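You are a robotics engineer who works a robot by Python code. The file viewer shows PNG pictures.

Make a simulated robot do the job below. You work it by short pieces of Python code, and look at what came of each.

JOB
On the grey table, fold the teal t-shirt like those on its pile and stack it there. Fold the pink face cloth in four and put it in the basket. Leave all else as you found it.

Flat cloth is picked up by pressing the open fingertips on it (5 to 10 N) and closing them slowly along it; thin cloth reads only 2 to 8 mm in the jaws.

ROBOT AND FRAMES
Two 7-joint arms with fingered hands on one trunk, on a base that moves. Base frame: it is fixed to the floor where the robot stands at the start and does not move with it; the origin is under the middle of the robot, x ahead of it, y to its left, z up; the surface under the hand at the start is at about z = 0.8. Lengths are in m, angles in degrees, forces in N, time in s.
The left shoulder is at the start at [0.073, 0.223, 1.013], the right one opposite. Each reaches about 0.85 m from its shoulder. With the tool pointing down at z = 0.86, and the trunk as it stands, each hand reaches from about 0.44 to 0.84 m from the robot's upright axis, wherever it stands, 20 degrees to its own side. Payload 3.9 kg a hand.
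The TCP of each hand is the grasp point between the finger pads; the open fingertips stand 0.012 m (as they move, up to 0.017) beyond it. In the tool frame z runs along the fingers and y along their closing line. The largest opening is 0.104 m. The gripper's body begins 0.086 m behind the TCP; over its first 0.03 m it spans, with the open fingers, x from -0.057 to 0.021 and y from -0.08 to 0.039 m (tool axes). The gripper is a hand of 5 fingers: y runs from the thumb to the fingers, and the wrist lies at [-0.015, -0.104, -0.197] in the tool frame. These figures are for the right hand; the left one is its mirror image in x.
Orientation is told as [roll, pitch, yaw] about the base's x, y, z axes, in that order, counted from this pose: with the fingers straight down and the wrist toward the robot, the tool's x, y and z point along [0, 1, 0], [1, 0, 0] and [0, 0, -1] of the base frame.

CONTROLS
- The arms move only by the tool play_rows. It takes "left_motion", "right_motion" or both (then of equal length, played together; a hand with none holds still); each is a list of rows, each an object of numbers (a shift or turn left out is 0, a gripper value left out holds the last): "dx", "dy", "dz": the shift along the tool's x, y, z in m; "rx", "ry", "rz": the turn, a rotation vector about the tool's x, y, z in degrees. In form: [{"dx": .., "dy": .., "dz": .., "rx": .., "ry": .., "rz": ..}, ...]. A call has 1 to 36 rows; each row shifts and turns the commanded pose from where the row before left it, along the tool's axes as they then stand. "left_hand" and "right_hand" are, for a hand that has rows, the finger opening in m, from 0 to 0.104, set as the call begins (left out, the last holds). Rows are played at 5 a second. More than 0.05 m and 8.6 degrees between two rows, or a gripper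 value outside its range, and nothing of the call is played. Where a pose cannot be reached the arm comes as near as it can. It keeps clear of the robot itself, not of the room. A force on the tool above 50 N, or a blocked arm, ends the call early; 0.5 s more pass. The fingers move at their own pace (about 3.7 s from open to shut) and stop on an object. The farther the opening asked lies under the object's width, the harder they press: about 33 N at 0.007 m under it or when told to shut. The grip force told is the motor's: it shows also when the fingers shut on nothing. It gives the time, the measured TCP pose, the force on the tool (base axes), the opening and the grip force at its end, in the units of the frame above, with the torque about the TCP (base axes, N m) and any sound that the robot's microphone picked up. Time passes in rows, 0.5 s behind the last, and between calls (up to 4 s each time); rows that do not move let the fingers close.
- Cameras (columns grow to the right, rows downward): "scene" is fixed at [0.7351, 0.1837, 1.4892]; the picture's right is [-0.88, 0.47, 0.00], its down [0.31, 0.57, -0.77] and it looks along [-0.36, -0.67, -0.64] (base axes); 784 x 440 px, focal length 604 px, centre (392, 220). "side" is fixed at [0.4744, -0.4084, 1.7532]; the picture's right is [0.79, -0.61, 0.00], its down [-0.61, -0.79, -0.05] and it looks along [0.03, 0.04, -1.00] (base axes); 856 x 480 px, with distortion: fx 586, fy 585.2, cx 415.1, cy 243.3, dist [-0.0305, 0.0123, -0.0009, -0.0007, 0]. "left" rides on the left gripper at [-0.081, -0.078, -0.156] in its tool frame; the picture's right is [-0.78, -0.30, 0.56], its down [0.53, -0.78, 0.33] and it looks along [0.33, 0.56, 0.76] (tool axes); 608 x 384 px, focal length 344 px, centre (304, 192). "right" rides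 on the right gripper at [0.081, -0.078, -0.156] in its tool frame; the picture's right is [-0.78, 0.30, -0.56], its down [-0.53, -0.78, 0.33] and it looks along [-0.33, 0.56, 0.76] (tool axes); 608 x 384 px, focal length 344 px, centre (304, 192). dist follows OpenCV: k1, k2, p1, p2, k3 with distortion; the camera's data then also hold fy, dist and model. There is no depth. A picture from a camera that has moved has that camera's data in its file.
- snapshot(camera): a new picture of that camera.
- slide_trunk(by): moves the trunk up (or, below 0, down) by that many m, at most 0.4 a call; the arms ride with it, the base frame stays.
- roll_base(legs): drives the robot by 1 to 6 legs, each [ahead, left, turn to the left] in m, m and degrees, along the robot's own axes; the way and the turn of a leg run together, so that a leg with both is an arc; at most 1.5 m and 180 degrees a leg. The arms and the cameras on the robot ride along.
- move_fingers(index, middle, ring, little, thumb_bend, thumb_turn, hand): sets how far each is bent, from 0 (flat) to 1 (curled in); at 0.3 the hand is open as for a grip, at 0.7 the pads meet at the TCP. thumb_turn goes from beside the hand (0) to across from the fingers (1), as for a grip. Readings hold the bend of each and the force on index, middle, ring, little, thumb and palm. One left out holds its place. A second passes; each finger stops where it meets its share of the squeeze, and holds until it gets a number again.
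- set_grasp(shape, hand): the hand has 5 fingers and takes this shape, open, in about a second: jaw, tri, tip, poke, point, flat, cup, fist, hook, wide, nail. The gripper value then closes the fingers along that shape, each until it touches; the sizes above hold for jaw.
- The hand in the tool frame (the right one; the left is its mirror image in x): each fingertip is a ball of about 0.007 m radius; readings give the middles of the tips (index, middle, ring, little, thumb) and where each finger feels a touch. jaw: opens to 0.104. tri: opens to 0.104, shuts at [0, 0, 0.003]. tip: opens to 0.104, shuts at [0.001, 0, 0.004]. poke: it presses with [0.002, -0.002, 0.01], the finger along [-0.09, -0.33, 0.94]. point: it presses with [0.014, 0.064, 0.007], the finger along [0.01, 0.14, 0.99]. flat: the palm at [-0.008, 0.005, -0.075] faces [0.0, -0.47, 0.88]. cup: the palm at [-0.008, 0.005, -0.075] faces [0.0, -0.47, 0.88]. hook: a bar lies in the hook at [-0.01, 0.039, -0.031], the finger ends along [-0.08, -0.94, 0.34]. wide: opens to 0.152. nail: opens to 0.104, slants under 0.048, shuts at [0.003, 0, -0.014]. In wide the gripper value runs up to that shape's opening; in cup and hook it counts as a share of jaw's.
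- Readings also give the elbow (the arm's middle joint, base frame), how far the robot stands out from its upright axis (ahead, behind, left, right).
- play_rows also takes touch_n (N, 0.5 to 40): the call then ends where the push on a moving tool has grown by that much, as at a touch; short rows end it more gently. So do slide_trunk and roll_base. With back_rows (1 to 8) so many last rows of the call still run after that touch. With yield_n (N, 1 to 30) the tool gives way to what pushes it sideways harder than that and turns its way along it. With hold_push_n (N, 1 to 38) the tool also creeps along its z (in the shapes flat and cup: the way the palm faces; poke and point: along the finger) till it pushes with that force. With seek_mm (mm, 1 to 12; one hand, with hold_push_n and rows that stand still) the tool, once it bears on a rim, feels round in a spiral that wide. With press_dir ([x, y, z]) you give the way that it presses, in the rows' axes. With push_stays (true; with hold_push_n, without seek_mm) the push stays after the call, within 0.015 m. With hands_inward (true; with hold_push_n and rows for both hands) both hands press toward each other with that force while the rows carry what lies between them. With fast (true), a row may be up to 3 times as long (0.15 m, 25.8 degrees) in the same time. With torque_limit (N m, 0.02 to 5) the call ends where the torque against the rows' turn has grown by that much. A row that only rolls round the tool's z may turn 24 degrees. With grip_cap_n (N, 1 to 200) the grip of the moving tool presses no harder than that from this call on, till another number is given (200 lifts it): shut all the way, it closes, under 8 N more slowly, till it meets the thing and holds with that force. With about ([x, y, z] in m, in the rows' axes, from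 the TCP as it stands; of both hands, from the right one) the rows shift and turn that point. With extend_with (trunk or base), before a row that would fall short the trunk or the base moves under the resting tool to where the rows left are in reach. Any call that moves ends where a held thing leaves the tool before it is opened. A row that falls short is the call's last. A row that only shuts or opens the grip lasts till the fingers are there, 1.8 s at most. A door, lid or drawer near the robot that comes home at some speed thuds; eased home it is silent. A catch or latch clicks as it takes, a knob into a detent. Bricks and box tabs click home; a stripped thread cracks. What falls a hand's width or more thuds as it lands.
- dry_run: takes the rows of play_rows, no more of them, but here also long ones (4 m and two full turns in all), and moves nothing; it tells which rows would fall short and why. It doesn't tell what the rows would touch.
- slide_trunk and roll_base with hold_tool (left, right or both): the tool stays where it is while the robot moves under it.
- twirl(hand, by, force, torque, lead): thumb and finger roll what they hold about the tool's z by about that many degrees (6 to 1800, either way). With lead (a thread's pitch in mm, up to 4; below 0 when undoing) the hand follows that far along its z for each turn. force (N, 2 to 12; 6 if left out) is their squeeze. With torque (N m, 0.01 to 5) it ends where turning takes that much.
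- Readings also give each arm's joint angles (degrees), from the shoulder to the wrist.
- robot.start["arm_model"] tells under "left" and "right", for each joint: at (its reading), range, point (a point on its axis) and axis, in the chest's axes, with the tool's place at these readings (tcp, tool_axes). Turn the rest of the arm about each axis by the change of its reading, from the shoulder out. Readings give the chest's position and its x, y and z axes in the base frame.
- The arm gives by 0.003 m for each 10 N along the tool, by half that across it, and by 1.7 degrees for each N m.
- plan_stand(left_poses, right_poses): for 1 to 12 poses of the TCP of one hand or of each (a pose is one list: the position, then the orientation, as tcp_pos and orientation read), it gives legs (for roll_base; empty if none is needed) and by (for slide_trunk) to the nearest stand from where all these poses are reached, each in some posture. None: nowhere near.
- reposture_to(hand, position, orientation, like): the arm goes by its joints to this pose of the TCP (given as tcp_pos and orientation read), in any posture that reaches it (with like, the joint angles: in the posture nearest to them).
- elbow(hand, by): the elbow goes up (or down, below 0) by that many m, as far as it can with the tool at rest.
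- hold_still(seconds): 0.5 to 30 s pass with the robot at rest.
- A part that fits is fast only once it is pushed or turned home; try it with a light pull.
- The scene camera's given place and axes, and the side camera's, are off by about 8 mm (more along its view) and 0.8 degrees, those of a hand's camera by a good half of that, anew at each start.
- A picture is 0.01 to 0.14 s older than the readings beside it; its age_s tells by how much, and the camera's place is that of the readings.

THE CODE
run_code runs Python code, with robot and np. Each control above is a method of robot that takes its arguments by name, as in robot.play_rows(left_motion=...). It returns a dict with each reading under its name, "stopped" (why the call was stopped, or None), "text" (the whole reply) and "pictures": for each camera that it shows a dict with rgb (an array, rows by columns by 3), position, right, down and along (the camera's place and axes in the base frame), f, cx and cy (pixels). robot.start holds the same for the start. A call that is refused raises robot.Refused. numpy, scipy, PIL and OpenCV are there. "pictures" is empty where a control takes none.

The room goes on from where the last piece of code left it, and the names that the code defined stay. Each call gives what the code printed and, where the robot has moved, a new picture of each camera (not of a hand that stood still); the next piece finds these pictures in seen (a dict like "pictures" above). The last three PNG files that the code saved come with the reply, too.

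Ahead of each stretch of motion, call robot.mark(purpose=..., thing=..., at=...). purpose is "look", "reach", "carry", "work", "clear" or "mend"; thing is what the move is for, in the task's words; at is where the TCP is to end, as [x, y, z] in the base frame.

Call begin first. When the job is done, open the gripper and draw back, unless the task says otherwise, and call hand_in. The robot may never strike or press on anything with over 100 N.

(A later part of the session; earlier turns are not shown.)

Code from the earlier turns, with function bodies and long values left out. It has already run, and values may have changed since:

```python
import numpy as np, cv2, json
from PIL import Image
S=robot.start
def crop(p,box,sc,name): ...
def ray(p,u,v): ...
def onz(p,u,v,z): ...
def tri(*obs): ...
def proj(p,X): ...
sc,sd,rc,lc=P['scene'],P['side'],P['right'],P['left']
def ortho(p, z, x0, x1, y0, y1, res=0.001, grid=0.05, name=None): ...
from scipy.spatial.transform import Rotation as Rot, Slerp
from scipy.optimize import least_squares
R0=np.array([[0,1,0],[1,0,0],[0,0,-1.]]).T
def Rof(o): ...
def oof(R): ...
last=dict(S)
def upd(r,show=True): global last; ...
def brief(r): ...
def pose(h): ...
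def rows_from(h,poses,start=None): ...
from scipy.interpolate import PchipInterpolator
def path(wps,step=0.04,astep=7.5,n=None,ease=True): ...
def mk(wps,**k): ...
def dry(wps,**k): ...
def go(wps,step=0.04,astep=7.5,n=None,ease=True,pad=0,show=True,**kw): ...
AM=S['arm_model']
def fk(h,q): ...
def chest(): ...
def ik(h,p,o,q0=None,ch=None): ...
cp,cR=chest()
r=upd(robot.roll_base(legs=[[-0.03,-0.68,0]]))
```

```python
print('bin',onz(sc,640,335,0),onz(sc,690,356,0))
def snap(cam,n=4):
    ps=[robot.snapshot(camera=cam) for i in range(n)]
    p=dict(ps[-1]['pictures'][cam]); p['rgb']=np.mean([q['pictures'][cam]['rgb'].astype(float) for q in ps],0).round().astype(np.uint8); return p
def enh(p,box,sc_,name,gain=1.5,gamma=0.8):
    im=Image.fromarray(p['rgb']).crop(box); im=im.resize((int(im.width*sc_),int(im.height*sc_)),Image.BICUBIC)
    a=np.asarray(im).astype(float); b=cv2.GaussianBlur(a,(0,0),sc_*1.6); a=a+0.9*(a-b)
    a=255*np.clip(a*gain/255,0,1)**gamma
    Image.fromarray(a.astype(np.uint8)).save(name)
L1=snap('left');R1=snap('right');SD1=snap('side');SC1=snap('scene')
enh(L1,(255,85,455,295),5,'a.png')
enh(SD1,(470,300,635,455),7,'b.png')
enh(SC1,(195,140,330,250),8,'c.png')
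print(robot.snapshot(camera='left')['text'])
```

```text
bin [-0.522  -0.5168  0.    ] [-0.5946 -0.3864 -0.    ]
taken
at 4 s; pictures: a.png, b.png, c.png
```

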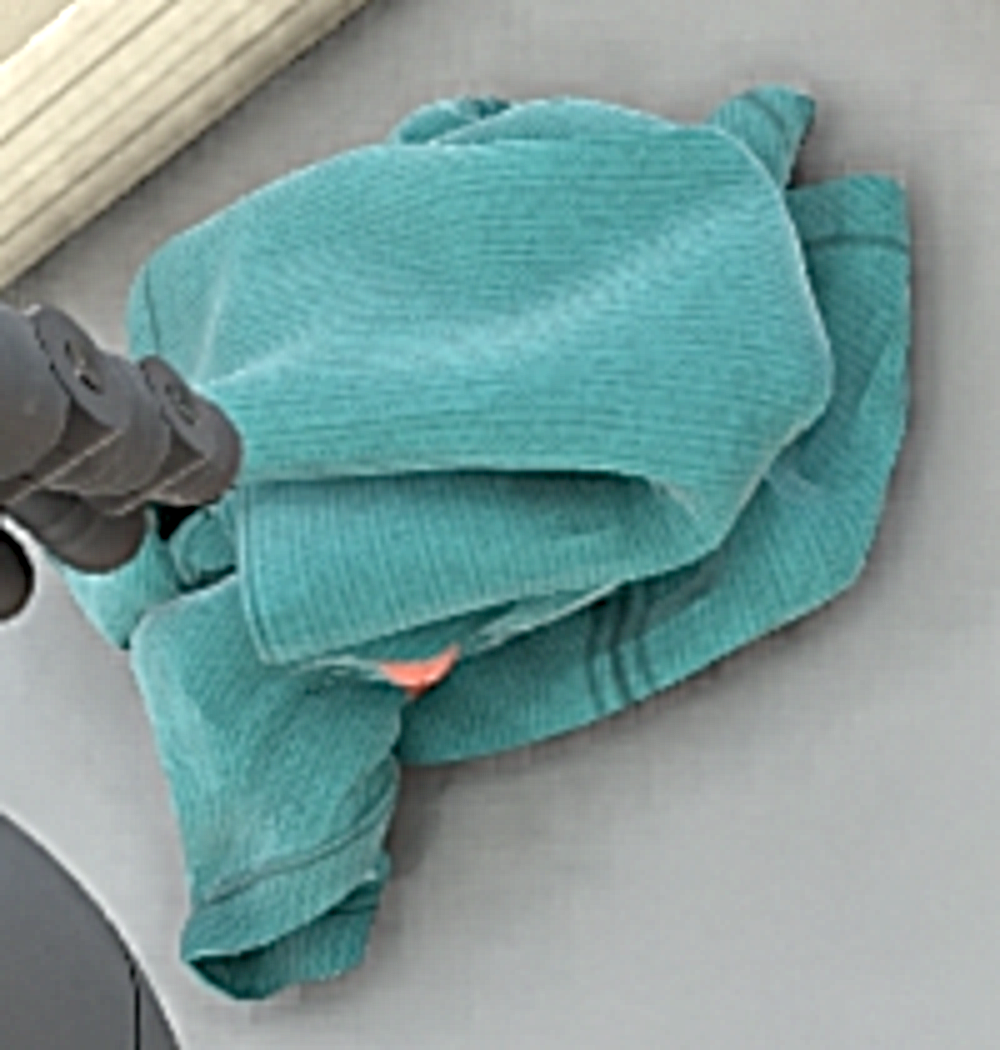

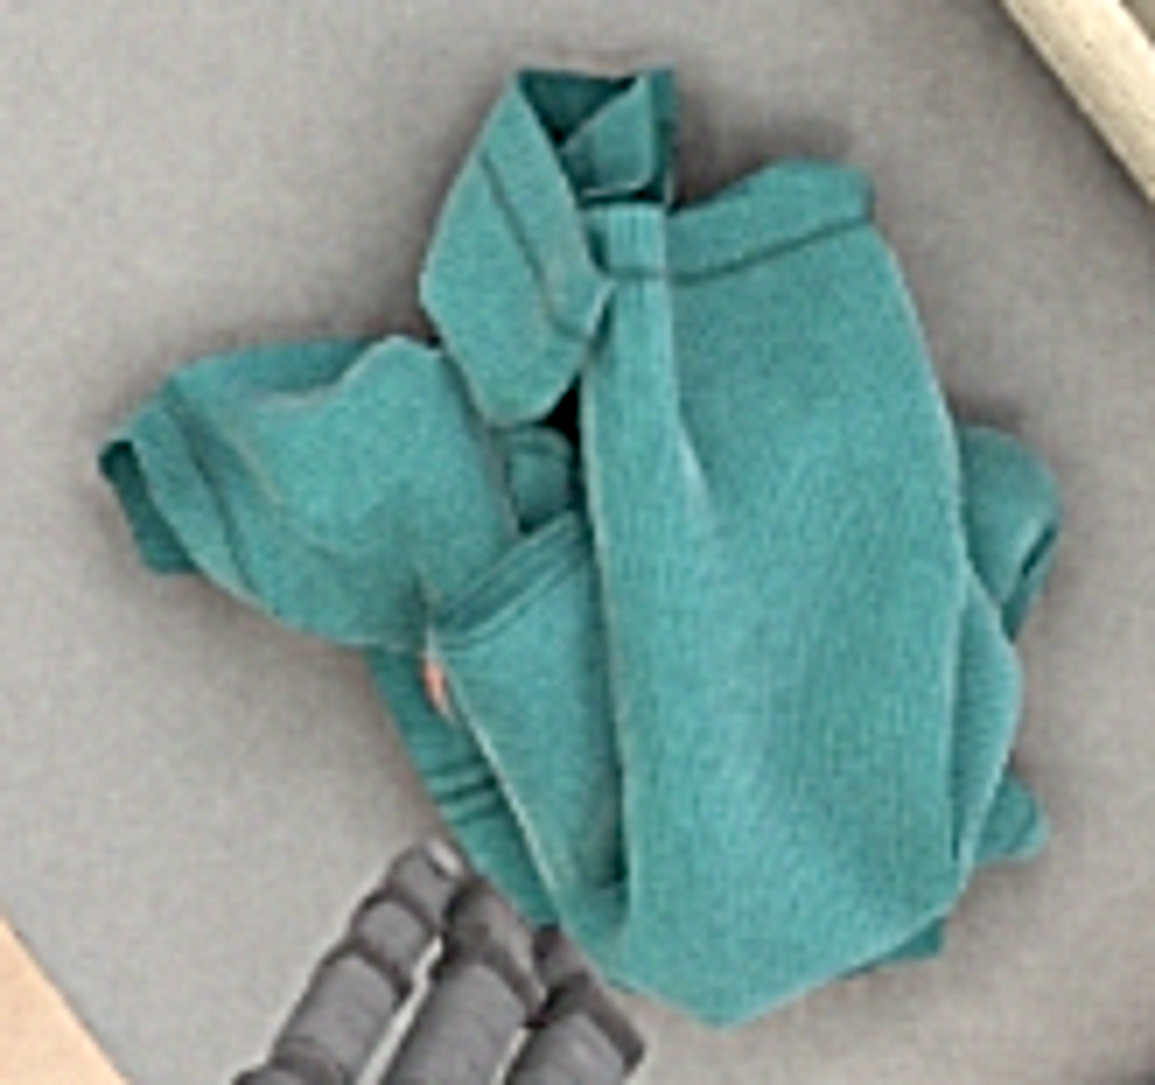

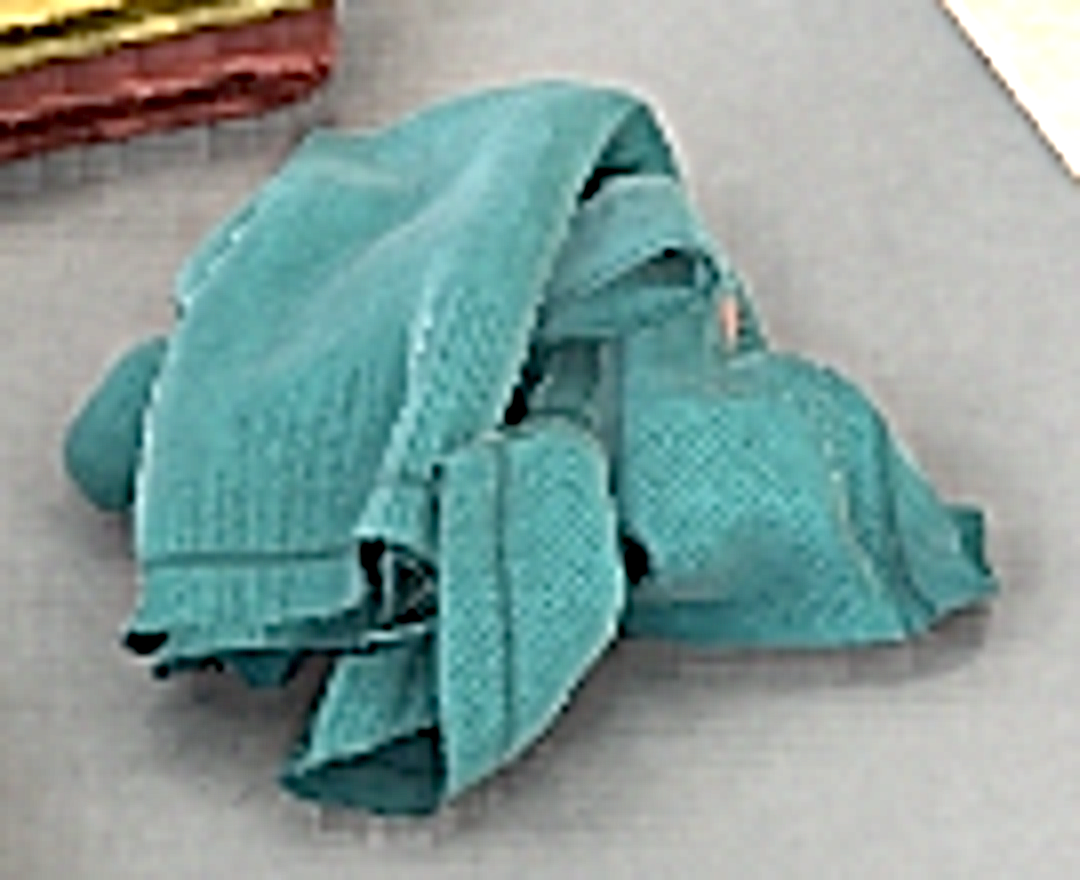

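```python
Lc=lambda X,Y:(L1,255+X/5,85+Y/5); Dc=lambda X,Y:(SD1,470+X/7,300+Y/7); Cc=lambda X,Y:(SC1,195+X/8,140+Y/8)
for n,o in dict(orange=[Lc(420,672),Dc(437,685),Cc(730,320)],Atip=[Lc(183,955),Dc(100,460),Cc(997,585)],Bc=[Lc(903,180),Dc(942,950)],Bo=[Lc(812,95),Dc(1045,845)],three=[Lc(625,703),Dc(437,803)],seam=[Lc(268,660),Dc(432,632),Cc(715,275)],Aroot=[Lc(135,630),Dc(395,338)],top=[Lc(830,400),Dc(720,1025)],A2=[Lc(362,965),Dc(150,570),Cc(982,510)]).items():
    print(n,tri(*o))
for n,X in dict(Bbend=(860,590),Bc=(903,180),three=(625,703),Bleft=(405,765)).items(): print(n,onz(*Lc(*X),0.812))
a=ortho(L1,0.82,0.4,0.72,-0.9,-0.52,res=0.0005);b=ortho(SD1,0.82,0.4,0.72,-0.9,-0.52,res=0.0005)
Image.fromarray(np.clip(np.hstack([a,b])*1.4,0,255).astype(np.uint8)).save('a.png')
enh(R1,(0,0,260,130),4,'b.png',gain=1.3)
enh(L1,(408,0,608,110),5,'c.png',gain=1.1)
```

```text
orange (array([ 0.4927, -0.6764,  0.8412]), [0.0062, 0.0113, 0.0081])
Atip (array([ 0.4685, -0.5931,  0.8194]), [0.0056, 0.0058, 0.0085])
Bc (array([ 0.5607, -0.8097,  0.7814]), [0.0008, 0.0008])
Bo (array([ 0.595 , -0.8053,  0.7812]), [0.0006, 0.0006])
three (array([ 0.4853, -0.7049,  0.7897]), [0.0023, 0.0023])
seam (array([ 0.4988, -0.6586,  0.867 ]), [0.0059, 0.0103, 0.0074])
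Aroot (array([ 0.5457, -0.6108,  0.8215]), [0.0034, 0.0034])
top (array([ 0.5057, -0.7747,  0.8173]), [0.002, 0.002])
A2 (array([ 0.4572, -0.6258,  0.8082]), [0.0066, 0.012, 0.0092])
Bbend [ 0.469  -0.7589  0.812 ]
Bc [ 0.5411 -0.808   0.812 ]
three [ 0.4733 -0.7089  0.812 ]
Bleft [ 0.4865 -0.6601  0.812 ]
at 4 s; pictures: a.png, b.png, c.png
```

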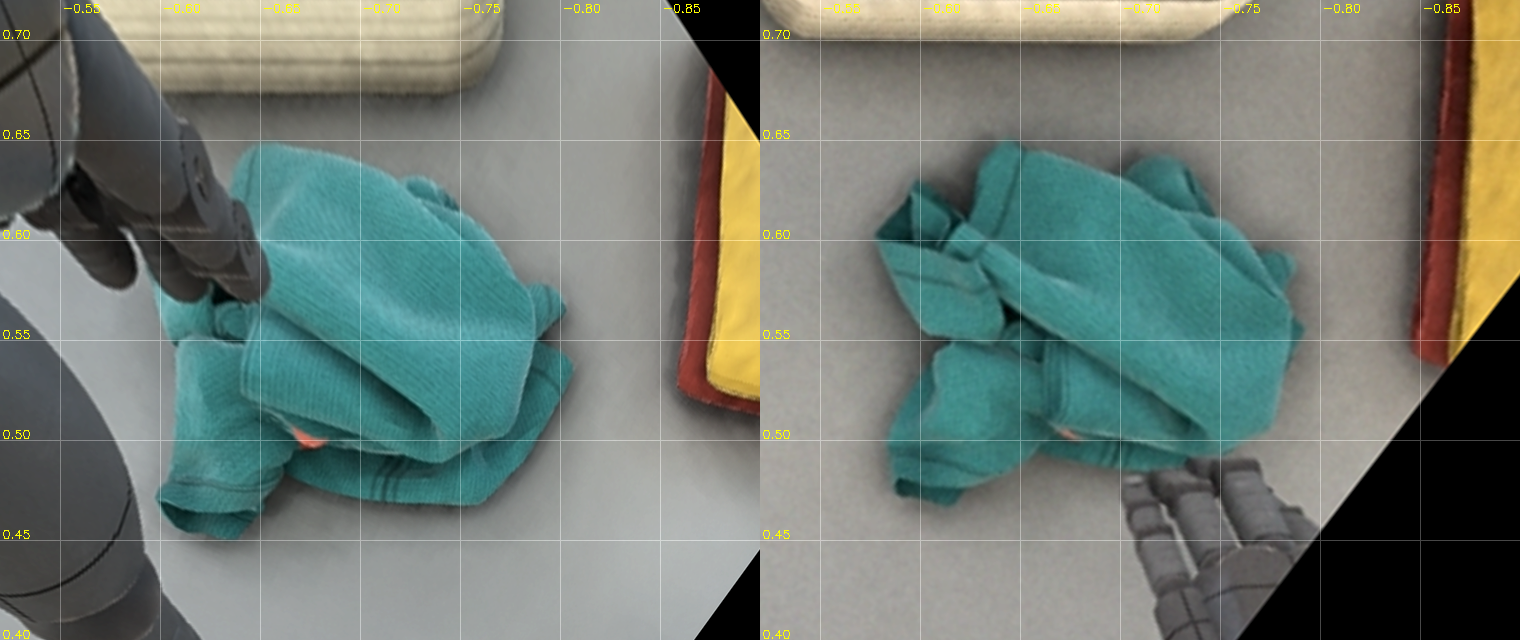

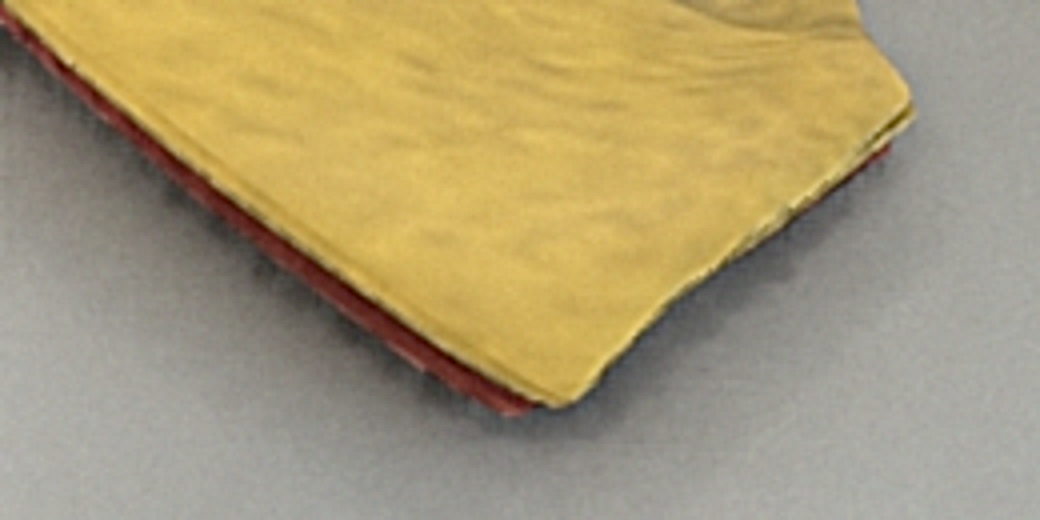

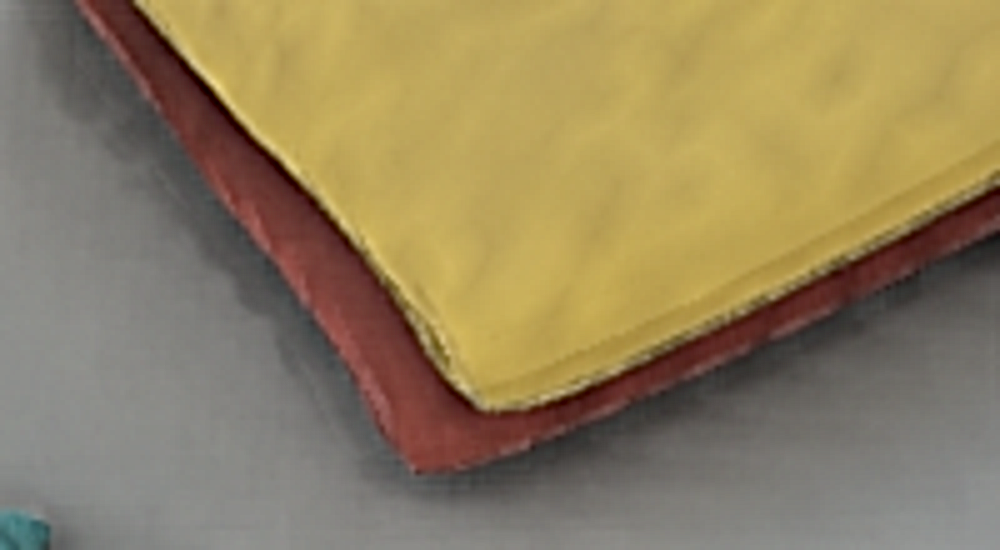

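```python
for q0 in ([110,30,-90,110,70,-80,70],[90,30,-60,110,80,-80,60],[70,50,-40,110,90,-80,40]):
    q,e,el=ik('right',(0.46,-0.87,0.98),(0,0,20),q0); print(q.round(0),round(e,2),el)
q,e,el=ik('left',(0.50,-0.605,0.90),(0,0,-20)); print(q.round(0),round(e,2),el)
r=dry({'left':[((0.49,-0.605,0.92),(0,0,-20))],'right':[((0.46,-0.87,0.98),(0,0,20))]})
print(r.keys())
```

```text
[120.  56. -78. 118.  86. -82.  44.] 0.0 [ 0.235  -1.1726  1.0746]
[102.  52. -55. 118.  79. -94.  42.] 0.0 [ 0.2631 -1.1575  1.0205]
[  94.   48.  -45.  118.   75. -101.   41.] 0.0 [ 0.2778 -1.1429  0.9925]
[117.  39. -91. 112.  72. -72.  57.] 0.0 [ 0.3007 -0.2722  1.0758]
rows 9
every row is in reach
left fingertips at the last pose, as now bent (base frame): [[0.542, -0.631, 0.918], [0.548, -0.615, 0.917], [0.555, -0.6, 0.921], [0.557, -0.585, 0.94], [0.434, -0.585, 0.919]]
right fingertips at the last pose, as now bent (base frame): [[0.512, -0.845, 0.978], [0.518, -0.861, 0.977], [0.524, -0.877, 0.981], [0.527, -0.891, 1.0], [0.404, -0.891, 0.979]]
dict_keys(['stopped', 'text', 'every row is in reach', 'left fingertips at the last pose, as now bent (base frame)', 'right fingertips at the last pose, as now bent (base frame)', 'pictures'])
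at 4 s; pictures: scene, side
```

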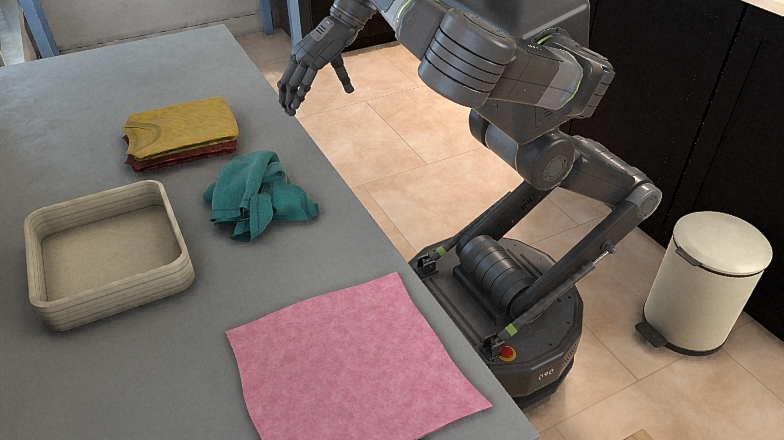

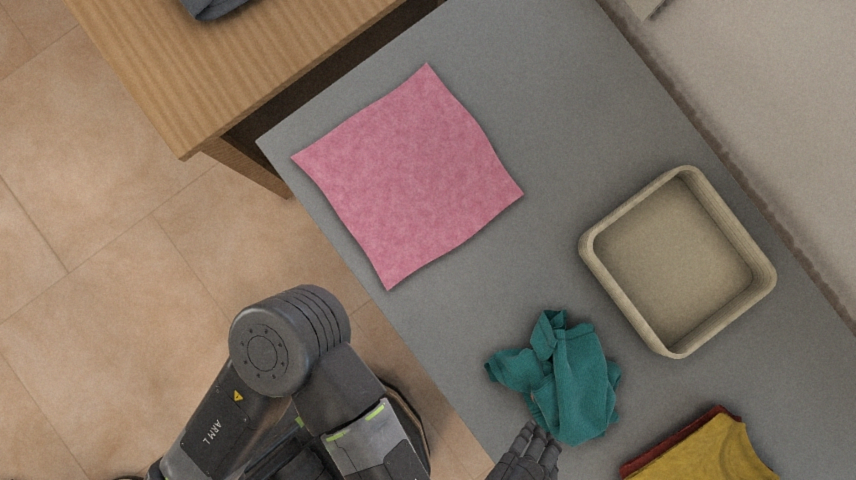

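```python
robot.mark(purpose="reach",thing="teal t-shirt",at=[0.46,-0.87,0.98])
r=upd(robot.reposture_to(hand='right',position=[0.46,-0.87,0.98],orientation=[0,0,20],like=[112,54,-68,118,83,-86,43]))
robot.mark(purpose="reach",thing="teal t-shirt, left sleeve",at=[0.495,-0.605,0.90])
r=go({'left':[((0.495,-0.605,0.90),(0,0,-10))]},left_hand=0.06)
print(r['left_fingertips'],r['chest position'])
L2=snap('left');R2=snap('right')
enh(L2,(200,40,608,340),3,'a.png')
enh(R2,(0,0,340,300),3.5,'b.png')
```

```text
t 7.7 stopped: None
  left [0.4084, -0.7029, 0.9707] [0.1, 0.1, 0.3] F [0.3, -0.4, 0.0] gap 0.1037 grip 0.2 ff [0.1, 0.1, 0.0, 0.1, 0.0, 0.0] q [128.9, 17.5, -85.0, 114.7, 81.4, -95.8, 96.3]
  right [0.4606, -0.8702, 0.9797] [0.2, -0.2, 20.1] F [0.1, 0.0, -0.3] gap 0.1037 grip 0.0 ff [0.0, 0.1, 0.1, 0.0, 0.1, 0.0] q [109.7, 54.3, -65.1, 118.0, 82.1, -88.2, 43.5]
t 9.8 stopped: None
  left [0.4941, -0.6037, 0.9006] [0.0, -0.1, -10.1] F [-0.2, -0.5, 0.0] gap 0.0601 grip 0.1 ff [0.0, 0.0, 0.1, 0.1, 0.0, 0.1] q [117.7, 37.9, -91.3, 115.0, 69.5, -78.0, 70.0]
  right [0.4598, -0.8698, 0.9798] [-0.1, 0.1, 20.1] F [0.1, 0.3, -0.2] gap 0.1037 grip 0.0 ff [0.1, 0.0, 0.0, 0.0, 0.0, 0.0] q [109.9, 54.1, -65.1, 117.9, 82.3, -88.6, 43.5]
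[[-0.0069, 0.0372, 0.0044], [0.0101, 0.037, 0.0028], [0.0271, 0.0382, 0.0], [0.0421, 0.0407, -0.0121], [-0.0008, -0.0373, 0.0033]] [0.0077, -0.6905, 1.0207]
at 10 s; pictures: scene, right, left, side, a.png, b.png
```

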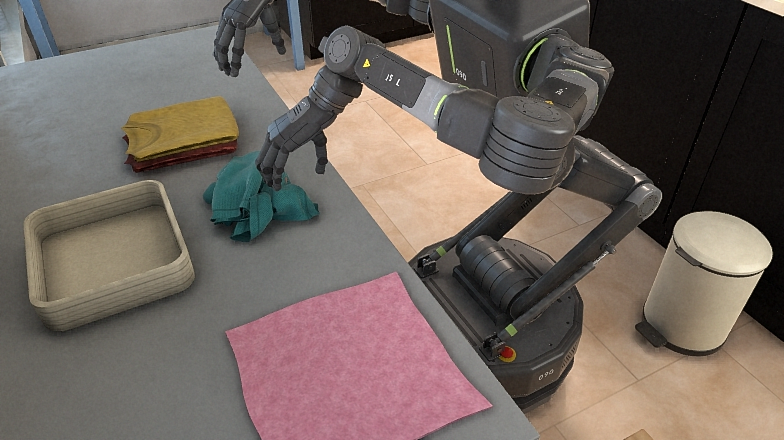

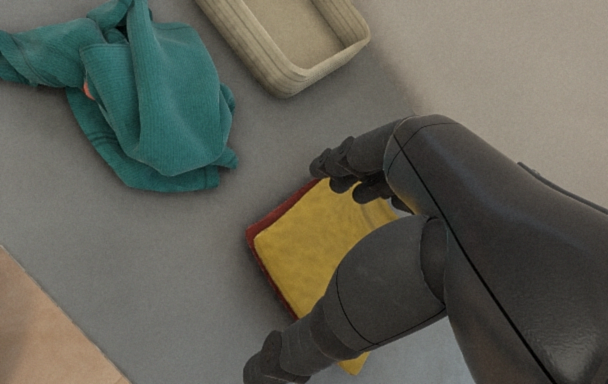

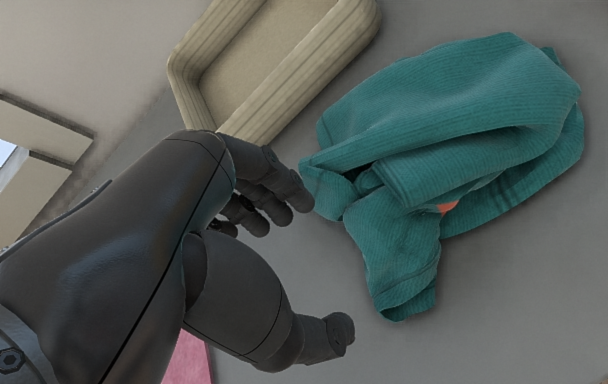

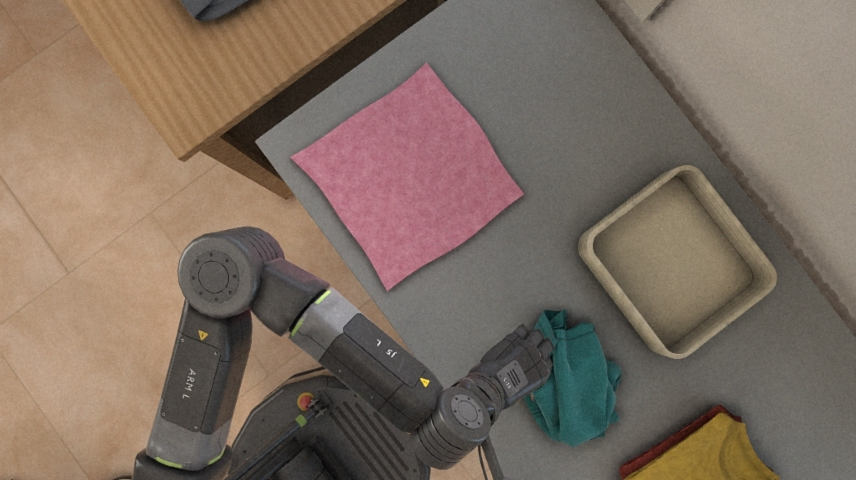

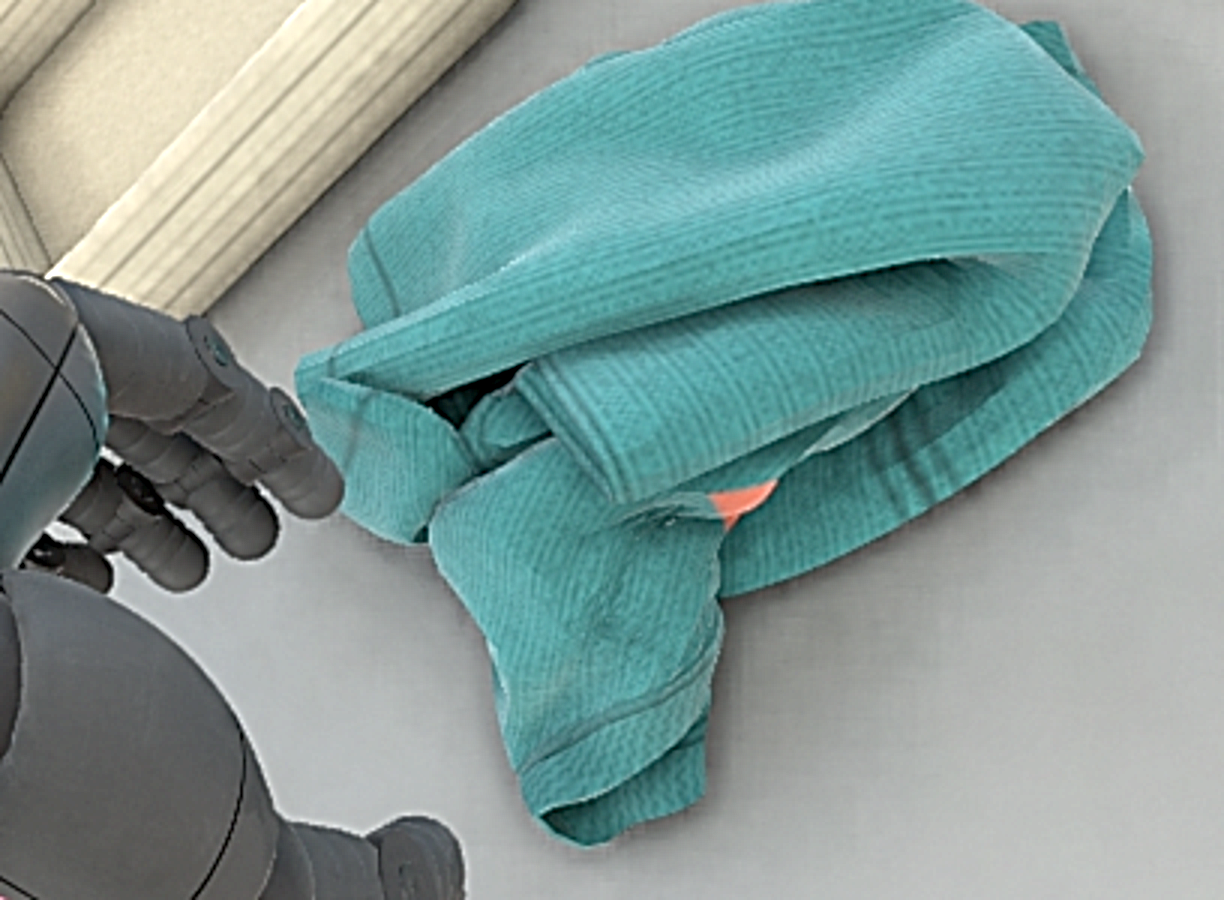

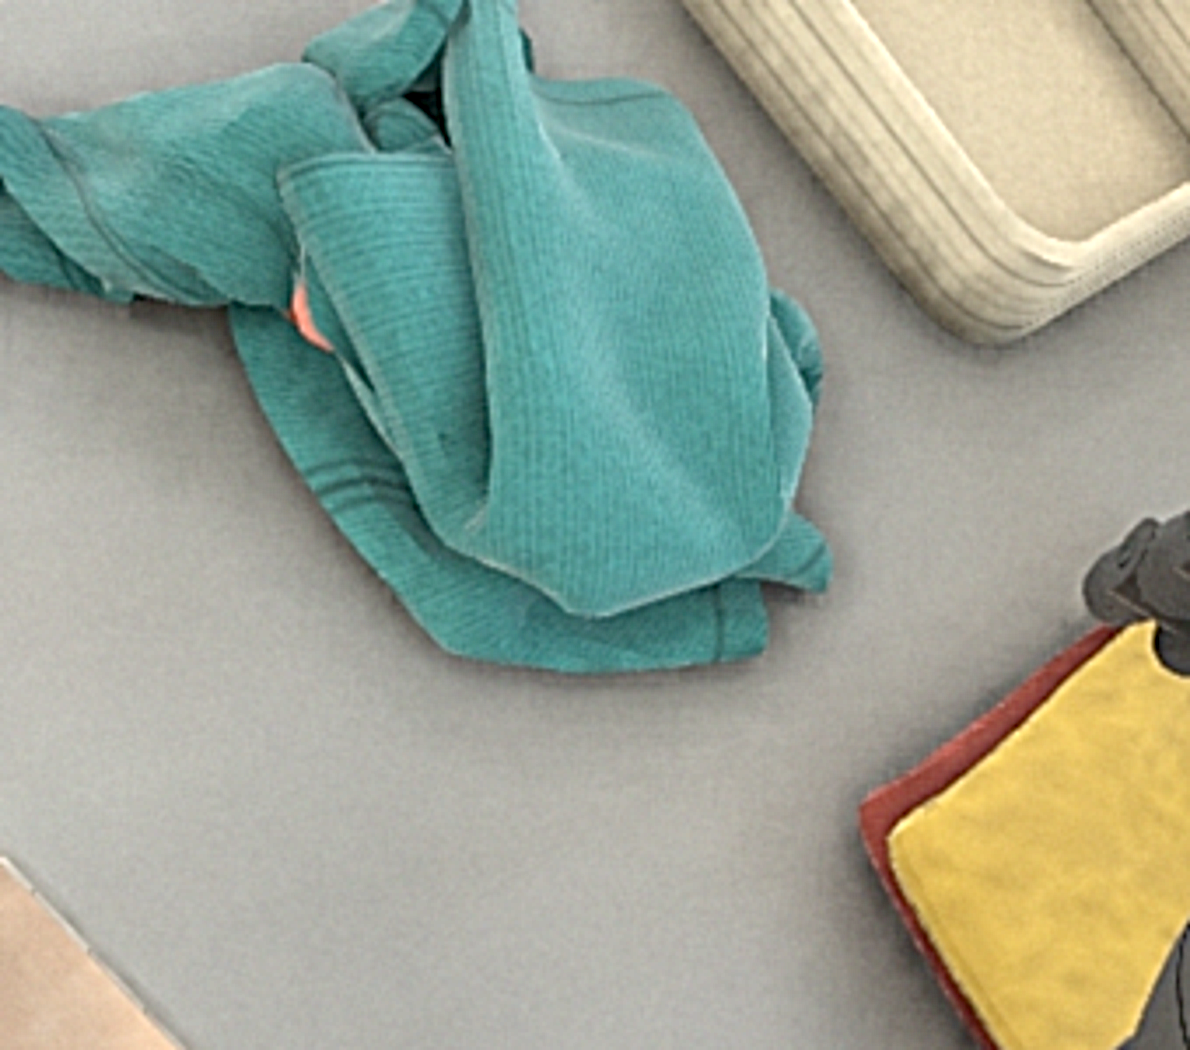

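```python
L2c=lambda X,Y:(L2,200+X/3,40+Y/3); R2c=lambda X,Y:(R2,X/3.5,Y/3.5)
for nme,p in dict(sc=sc,sd=sd,rc=rc,lc=lc,L1=L1,R1=R1,SD1=SD1,SC1=SC1,L2=L2,R2=R2).items():
    p['cam']={'sc':'scene','SC1':'scene','sd':'side','SD1':'side','rc':'right','R1':'right','R2':'right'}.get(nme,'left')
def tiles(items,name,half=14,s=10):
    T=[]
    for p,u,v in items:
        u0,v0=int(round(u))-half,int(round(v))-half
        im=Image.fromarray(p['rgb']).crop((u0,v0,u0+2*half,v0+2*half)).resize((2*half*s,2*half*s),Image.BICUBIC)
        a=np.clip(np.asarray(im)*1.3,0,255).astype(np.uint8); cv2.circle(a,(int((u-u0)*s),int((v-v0)*s)),3,(255,255,0),-1); T.append(a)
    while len(T)%5: T.append(np.zeros_like(T[0]))
    Image.fromarray(np.vstack([np.hstack(T[i:i+5]) for i in range(0,len(T),5)])).save(name)
OBS={'pNR':[(sc,397,272),(sd,387,290),(rc,121,226)],'pFR':[(sc,226,331),(sd,524,194),(rc,239,75)],'pNL':[(sc,493,406),(sd,292,157),(lc,557,238)],'pFL':[(sd,427,63),(lc,406,39)],
 'tab':[(sd,256,141),(lc,507,310)],'red':[(L1,492,94.4),R2c(862,808),(sd,619.7,467.5),(sc,237,150)]}
tiles([o for v in OBS.values() for o in v],'a.png')
```

```text
at 10 s; pictures: a.png
```

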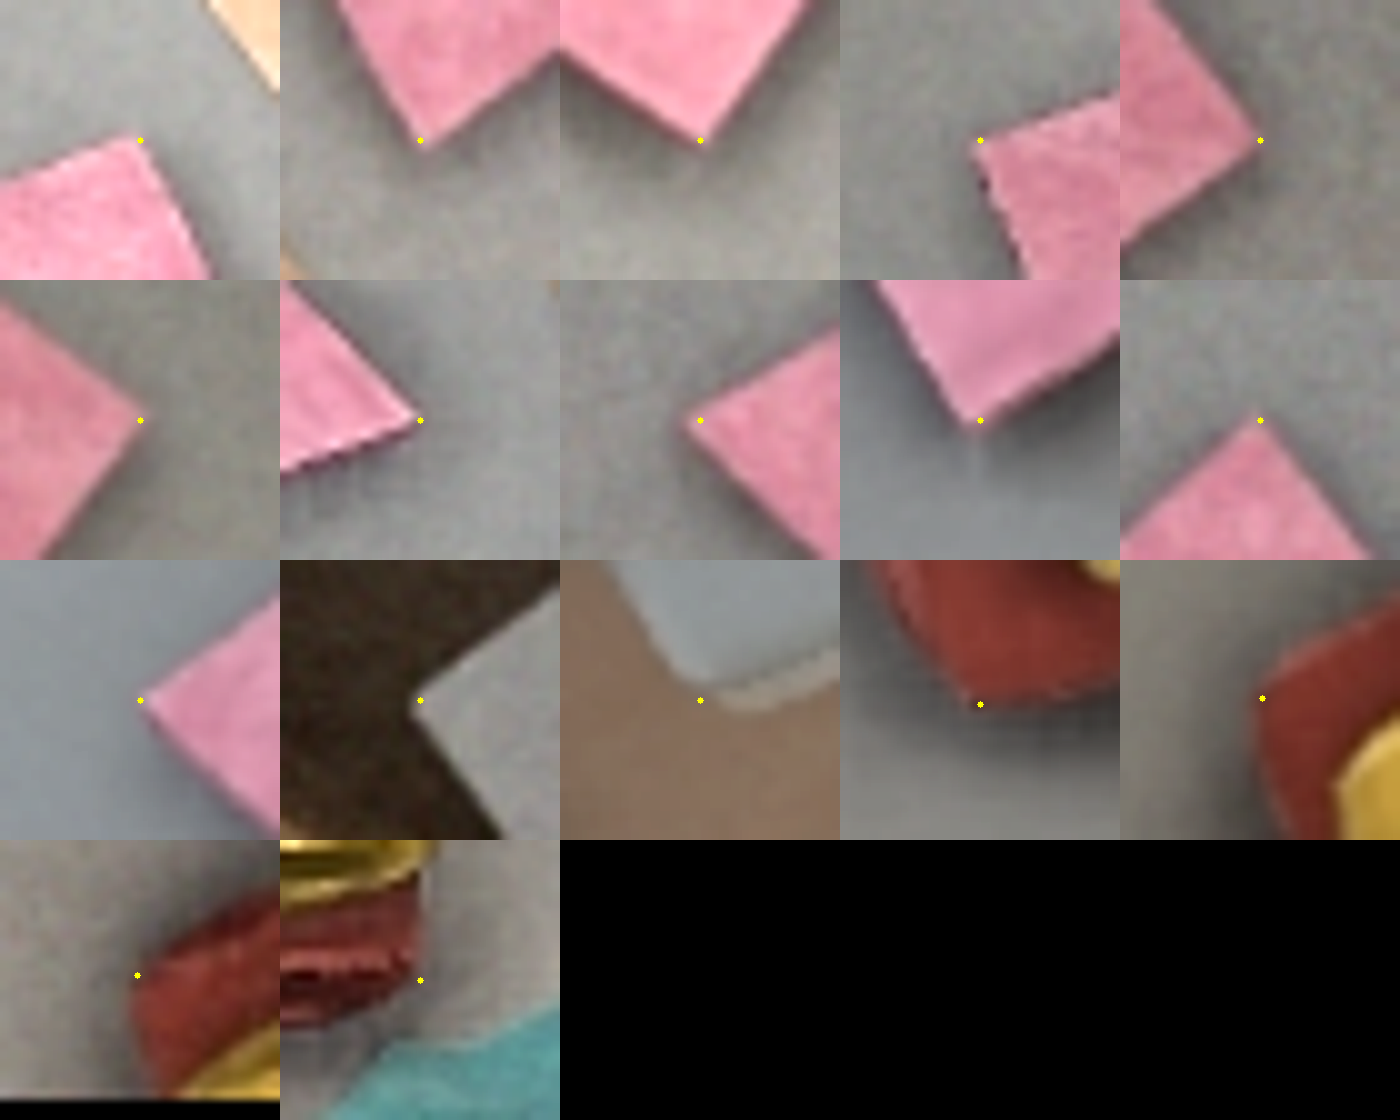

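```python
OBS={'pNR':[(sc,396.5,271),(sd,387.5,291.3),(rc,121,226.8)],'pFR':[(sc,225.3,331.5),(sd,524,194.5),(rc,239.5,75.3)],'pNL':[(sc,493.3,406),(sd,290.3,157.3),(lc,556.5,239.3)],'pFL':[(sd,426.7,62.3),(lc,406.3,39.7)],
 'tab':[(sd,255,141.5),(lc,505.8,309.5)],
 'Bc':[Lc(903,180),Dc(942,950),R2c(765,652)],'Bo':[Lc(812,95),Dc(1045,845),R2c(828,590),L2c(1057,22)],
 'seam':[Lc(268,660),Dc(432,632),R2c(281,172),L2c(622,502)],'Atip':[Lc(183,955),Dc(100,460),Cc(997,585),L2c(538,815)],
 'orange':[Lc(458,650),R2c(332,349),L2c(777,481)],'three':[Lc(622,705),R2c(322,497),L2c(912,512)]}
ONTAB={'pNR':0.002,'pFR':0.002,'pNL':0.002,'pFL':0.002,'tab':0.0}
def edge_pts(p,ys):
    out=[]; img=cv2.GaussianBlur(p['rgb'].astype(np.float32),(0,0),0.8); H,W=img.shape[:2]
    for y in ys:
        xs=np.arange(0.35,0.425,0.0003); uv=proj(p,np.c_[xs,np.full(len(xs),y),np.full(len(xs),0.805)])
        if uv.min()<2 or uv[:,0].max()>W-2 or uv[:,1].max()>H-2: continue
        c=cv2.remap(img,(uv[:,0]-0.5).astype(np.float32)[None],(uv[:,1]-0.5).astype(np.float32)[None],cv2.INTER_LINEAR)[0]
        s=(c[:,0]-c[:,2])/(c.sum(1)+1); a,b=np.median(s[:25]),np.median(s[-25:])
        if a-b<0.06 or c[:25].mean()<70: continue
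        g=np.where(s>(a+b)/2)[0]
        if g[-1]>=len(s)-26 or len(g)<0.9*g[-1]: continue
        out.append((p,*uv[g[-1]]))
    return out
EDG=[]
for p in (sc,sd,rc,L1,R1,R2):
    e=edge_pts(p,np.arange(-1.45,-0.42,0.04)); EDG+=e; print(p['cam'],len(e),[tuple(onz(*o,0.805)[:2].round(3)) for o in e[::4]])
CAMS=['scene','side','left','right']; CAL={c:np.zeros(6) for c in CAMS}
def cal(p,C=None):
    c=(C or CAL)[p['cam']]; B=np.array([p['right'],p['down'],p['along']]).T
    q=dict(p); q['position']=np.array(p['position'])+B@c[:3]; B2=B@Rot.from_rotvec(c[3:]).as_matrix()
    q['right'],q['down'],q['along']=B2.T; return q
def bundle(zt_fix=None,extra=[]):
    names=list(OBS); X0=np.array([tri(*OBS[n])[0] for n in names])
    def f(v):
        C={c:v[6*i:6*i+6] for i,c in enumerate(CAMS)}; zt,e0,e1=v[24:27]; X=v[27:].reshape(-1,3); res=[]
        for c in CAMS:
            k=1 if c in('scene','side') else 0.55
            res+=list(C[c][:3]/(np.array([0.005,0.005,0.008])*k))+list(C[c][3:]/(np.radians(0.5)*k))
        for n,x in zip(names,X):
            for p,u,v_ in OBS[n]: res+=list((proj(cal(p,C),x)[0]-[u,v_])/(0.5 if n in ONTAB else 1.0))
            if n in ONTAB: res.append((x[2]-zt-ONTAB[n])/0.001)
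            if n=='tab': res.append((x[0]-e0-e1*x[1])/0.001)
        for p,u,v_ in EDG:
            x=onz(cal(p,C),u,v_,zt); res.append((x[0]-e0-e1*x[1])/0.003)
        for p,u,v_,x,s in extra: res+=list((proj(cal(p,C),x)[0]-[u,v_])/s)
        if zt_fix: res.append((zt-zt_fix)/0.0007)
        return np.array(res)
    s=least_squares(f,np.r_[np.zeros(24),0.805,0.39,0,X0.ravel()],loss='soft_l1',x_scale=0.01)
    for i,c in enumerate(CAMS): CAL[c]=s.x[6*i:6*i+6]; print(c,CAL[c][:3],np.degrees(CAL[c][3:]))
    print('zt,edge',s.x[24:27],'rms',np.sqrt(np.mean(s.fun**2)),'max',np.abs(s.fun).max())
    for n,x in zip(names,s.x[27:].reshape(-1,3)): print(n,x)
    return s
s=bundle()
```

```text
scene 24 [(np.float64(0.36), np.float64(-1.41)), (np.float64(0.363), np.float64(-1.21)), (np.float64(0.367), np.float64(-1.05)), (np.float64(0.371), np.float64(-0.89)), (np.float64(0.373), np.float64(-0.73)), (np.float64(0.376), np.float64(-0.57))]
side 4 [(np.float64(0.392), np.float64(-0.69))]
right 4 [(np.float64(0.378), np.float64(-0.57))]
left 5 [(np.float64(0.374), np.float64(-0.81)), (np.float64(0.377), np.float64(-0.65))]
right 7 [(np.float64(0.369), np.float64(-1.25)), (np.float64(0.369), np.float64(-1.09))]
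right 2 [(np.float64(0.374), np.float64(-0.85))]
scene [-0.0022  0.0067 -0.0022] [0.0148 0.0419 0.2341]
side [-0.0007  0.0007 -0.0051] [-0.3739 -0.3284  0.4182]
left [-0.0057  0.0011 -0.0003] [-0.0465 -0.0505 -0.1432]
right [-0.001  -0.0002  0.0013] [0.2482 0.1863 0.0296]
zt,edge [0.8074 0.3927 0.0197] rms 3.4417625994645142 max 39.26029903815095
pNR [ 0.4123 -0.4045  0.8103]
pFR [ 0.6842 -0.4163  0.8093]
pNL [ 0.4208 -0.1345  0.8102]
pFL [ 0.6941 -0.1461  0.8095]
tab [ 0.3911 -0.0756  0.8072]
Bc [ 0.5467 -0.8031  0.8076]
Bo [ 0.5795 -0.7994  0.8042]
seam [ 0.4973 -0.6564  0.8666]
Atip [ 0.4718 -0.5922  0.8201]
orange [ 0.4937 -0.6824  0.8344]
three [ 0.4811 -0.7006  0.7998]
at 10 s; pictures: none, as the robot has not moved
```

```python
for n,x in zip(OBS,s.x[27:].reshape(-1,3)): print(n,[(proj(cal(p),x)[0]-[u,v]).round(1).tolist() for p,u,v in OBS[n]])
er=[(onz(cal(p),u,v,s.x[24])@[1,-s.x[26],0]-s.x[25]) for p,u,v in EDG]; print(np.round(np.array(er)*1000).astype(int))
def C(o): return (cal(o[0]),)+tuple(o[1:])
for n,o in dict(A2=[Lc(362,965),Dc(150,570),Cc(982,510),L2c(705,797)],Aroot=[Lc(135,630),L2c(430,530),R2c(285,62)]).items(): print(n,tri(*map(C,o)))
a=ortho(cal(L2),0.83,0.42,0.62,-0.75,-0.55,res=0.0004,grid=0.02);b=ortho(cal(SD1),0.83,0.42,0.62,-0.75,-0.55,res=0.0004,grid=0.02)
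Image.fromarray(np.clip(np.hstack([a,b])*1.4,0,255).astype(np.uint8)).save('a.png')
```

```text
pNR [[-0.1, 0.6], [-0.2, 0.1], [0.1, 0.1]]
pFR [[0.1, 0.2], [-0.1, 0.1], [0.3, -0.2]]
pNL [[-0.3, 0.1], [0.1, 0.3], [-0.1, 0.2]]
pFL [[0.0, 0.0], [-0.0, 0.0]]
tab [[-0.1, -0.5], [0.1, -0.0]]
Bc [[-0.0, 0.3], [0.6, 0.2], [-0.1, -0.1]]
Bo [[1.0, 0.9], [-0.4, 0.1], [-0.9, 0.6], [-39.3, -7.9]]
seam [[-0.8, -1.0], [0.2, -0.2], [-0.6, 0.6], [0.1, 0.0]]
Atip [[0.5, 0.5], [4.5, -3.7], [-5.3, -1.1], [0.0, 0.8]]
orange [[-0.2, -0.1], [-0.3, 0.3], [-0.1, -0.1]]
three [[0.8, -0.9], [0.1, -0.8], [0.1, 0.6]]
[-2 -1 -1 -1 -1  0  0  0  0  1  1  1  1  1  1  2  1  1  1  2  1  2  2  2  1  1  1  0 -1 -3 -3 -3 -1 -2 -2 -2 -3  2  3  1  0  0 -1 -4  0  0]
A2 (array([ 0.4554, -0.6241,  0.8082]), [0.002, 0.0023, 0.0027, 0.0016])
Aroot (array([ 0.5325, -0.6172,  0.8459]), [0.0026, 0.0017, 0.0029])
at 10 s; pictures: a.png
```

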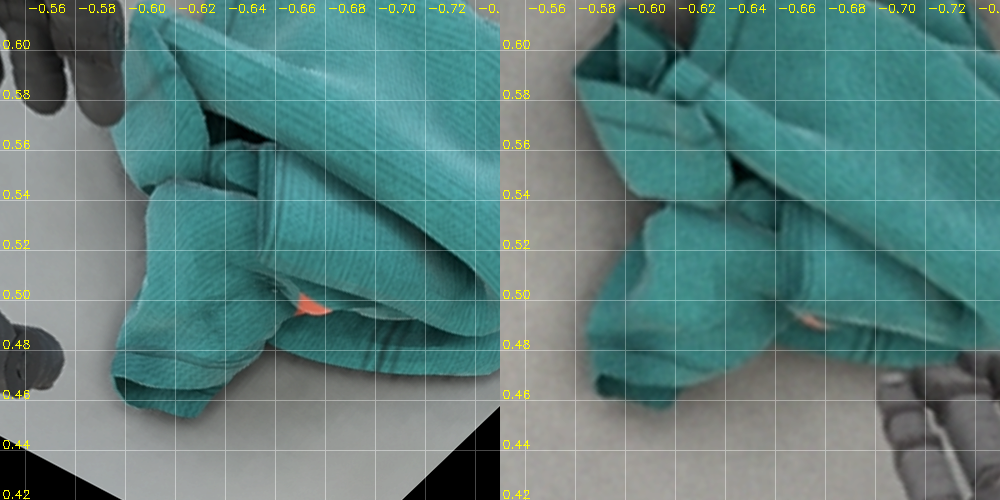

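```python
OBS['Bo']=OBS['Bo'][:3]; OBS['Atip']=[OBS['Atip'][0],OBS['Atip'][3]]
robot.mark(purpose="reach",thing="teal t-shirt, left sleeve",at=[0.493,-0.620,0.818])
r=go({'left':[((0.493,-0.618,0.865),(0,0,-10)),((0.493,-0.620,0.835),(0,0,-10))]},step=0.02,left_hand=0.052)
r=go({'left':[((0.493,-0.620,0.805),(0,0,-10))]},step=0.004,ease=False,touch_n=4)
print(r['text'])
```

```text
t 11.1 stopped: None
  left [0.4928, -0.6205, 0.8353] [0.0, 0.0, -10.0] F [0.3, 0.3, -0.1] gap 0.0522 grip 0.1 ff [0.1, 0.0, 0.0, 0.0, 0.0, 0.0] q [111.5, 35.2, -96.0, 116.2, 60.1, -75.0, 76.3]
  right [0.4597, -0.8699, 0.98] [-0.1, 0.1, 20.1] F [-0.2, 0.1, -0.1] gap 0.1037 grip 0.0 ff [0.1, 0.0, 0.0, 0.1, 0.0, 0.0] q [110.0, 54.1, -65.1, 117.9, 82.4, -88.7, 43.5]
t 13.1 stopped: stopped in row 8 (left hand): the force on the tool changed by as much as was asked; the commanded pose now lies on the row's line, as far along as the tool got
  left [0.4934, -0.6205, 0.8162] [0.0, -0.2, -9.9] F [0.3, -0.2, 2.8] gap 0.0515 grip 0.1 ff [0.1, 0.0, 0.0, 0.0, 0.1, 0.1] q [109.0, 35.1, -96.8, 116.3, 56.8, -74.2, 77.4]
  right [0.46, -0.8699, 0.9795] [0.0, 0.2, 20.1] F [-0.4, 0.0, -0.3] gap 0.1037 grip 0.1 ff [0.0, 0.0, 0.0, 0.0, 0.1, 0.1] q [109.9, 54.1, -65.1, 117.9, 82.4, -88.7, 43.4]
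time_s: 13.1
left_tcp_pos: [0.4934, -0.6205, 0.8162]
left_orientation: [0.0, -0.2, -9.9]
left_ft_force: [0.3, -0.2, 2.8]
left_torque: [0.06, -0.09, 0.05]
left_finger_gap: 0.0515
left_grasp_force: 0.1
left_shape: jaw
left_bend: [0.5, 0.5, 0.5, 0.5, 0.5, 1.0]
left_finger forces: [0.1, 0.0, 0.0, 0.0, 0.1, 0.1]
left_fingertips: [[-0.0063, 0.0331, 0.0035], [0.0108, 0.0329, 0.0047], [0.0266, 0.0341, 0.0003], [0.043, 0.0362, -0.0119], [0.0, -0.0339, 0.0033]]
left_joint angles: [109.0, 35.1, -96.8, 116.3, 56.8, -74.2, 77.4]
left_elbow: [0.321, -0.293, 1.041]
right_tcp_pos: [0.46, -0.8699, 0.9795]
right_orientation: [0.0, 0.2, 20.1]
right_ft_force: [-0.4, 0.0, -0.3]
right_torque: [0.01, -0.07, -0.01]
right_finger_gap: 0.1037
right_grasp_force: 0.1
right_shape: jaw
right_bend: [0.3, 0.3, 0.3, 0.3, 0.3, 0.97]
right_finger forces: [0.0, 0.0, 0.0, 0.0, 0.1, 0.1]
right_fingertips: [[0.0058, 0.0576, 0.0026], [-0.0106, 0.0587, 0.0036], [-0.0278, 0.0593, -0.0001], [-0.0434, 0.0563, -0.0193], [0.0003, -0.0586, 0.0026]]
right_joint angles: [109.9, 54.1, -65.1, 117.9, 82.4, -88.7, 43.4]
right_elbow: [0.251, -1.167, 1.047]
left joints allow a turn about the tool's z of: [220.0, -120.0]
trunk travel left (down, up): [-0.142, 0.25]
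robot x, y, heading: [-0.0301, -0.6915, 0.2]
stands out: [0.59, 0.43, 0.46, 0.55]
chest position: [0.0078, -0.6906, 1.0204]
chest axes: [[0.9751, 0.0048, -0.2217], [-0.0048, 1.0, 0.0006], [0.2217, 0.0005, 0.9751]]
stopped in row 8 (left hand): the force on the tool changed by as much as was asked; the commanded pose now lies on the row's line, as far along as the tool got
at 13 s; pictures: scene, left, side
```

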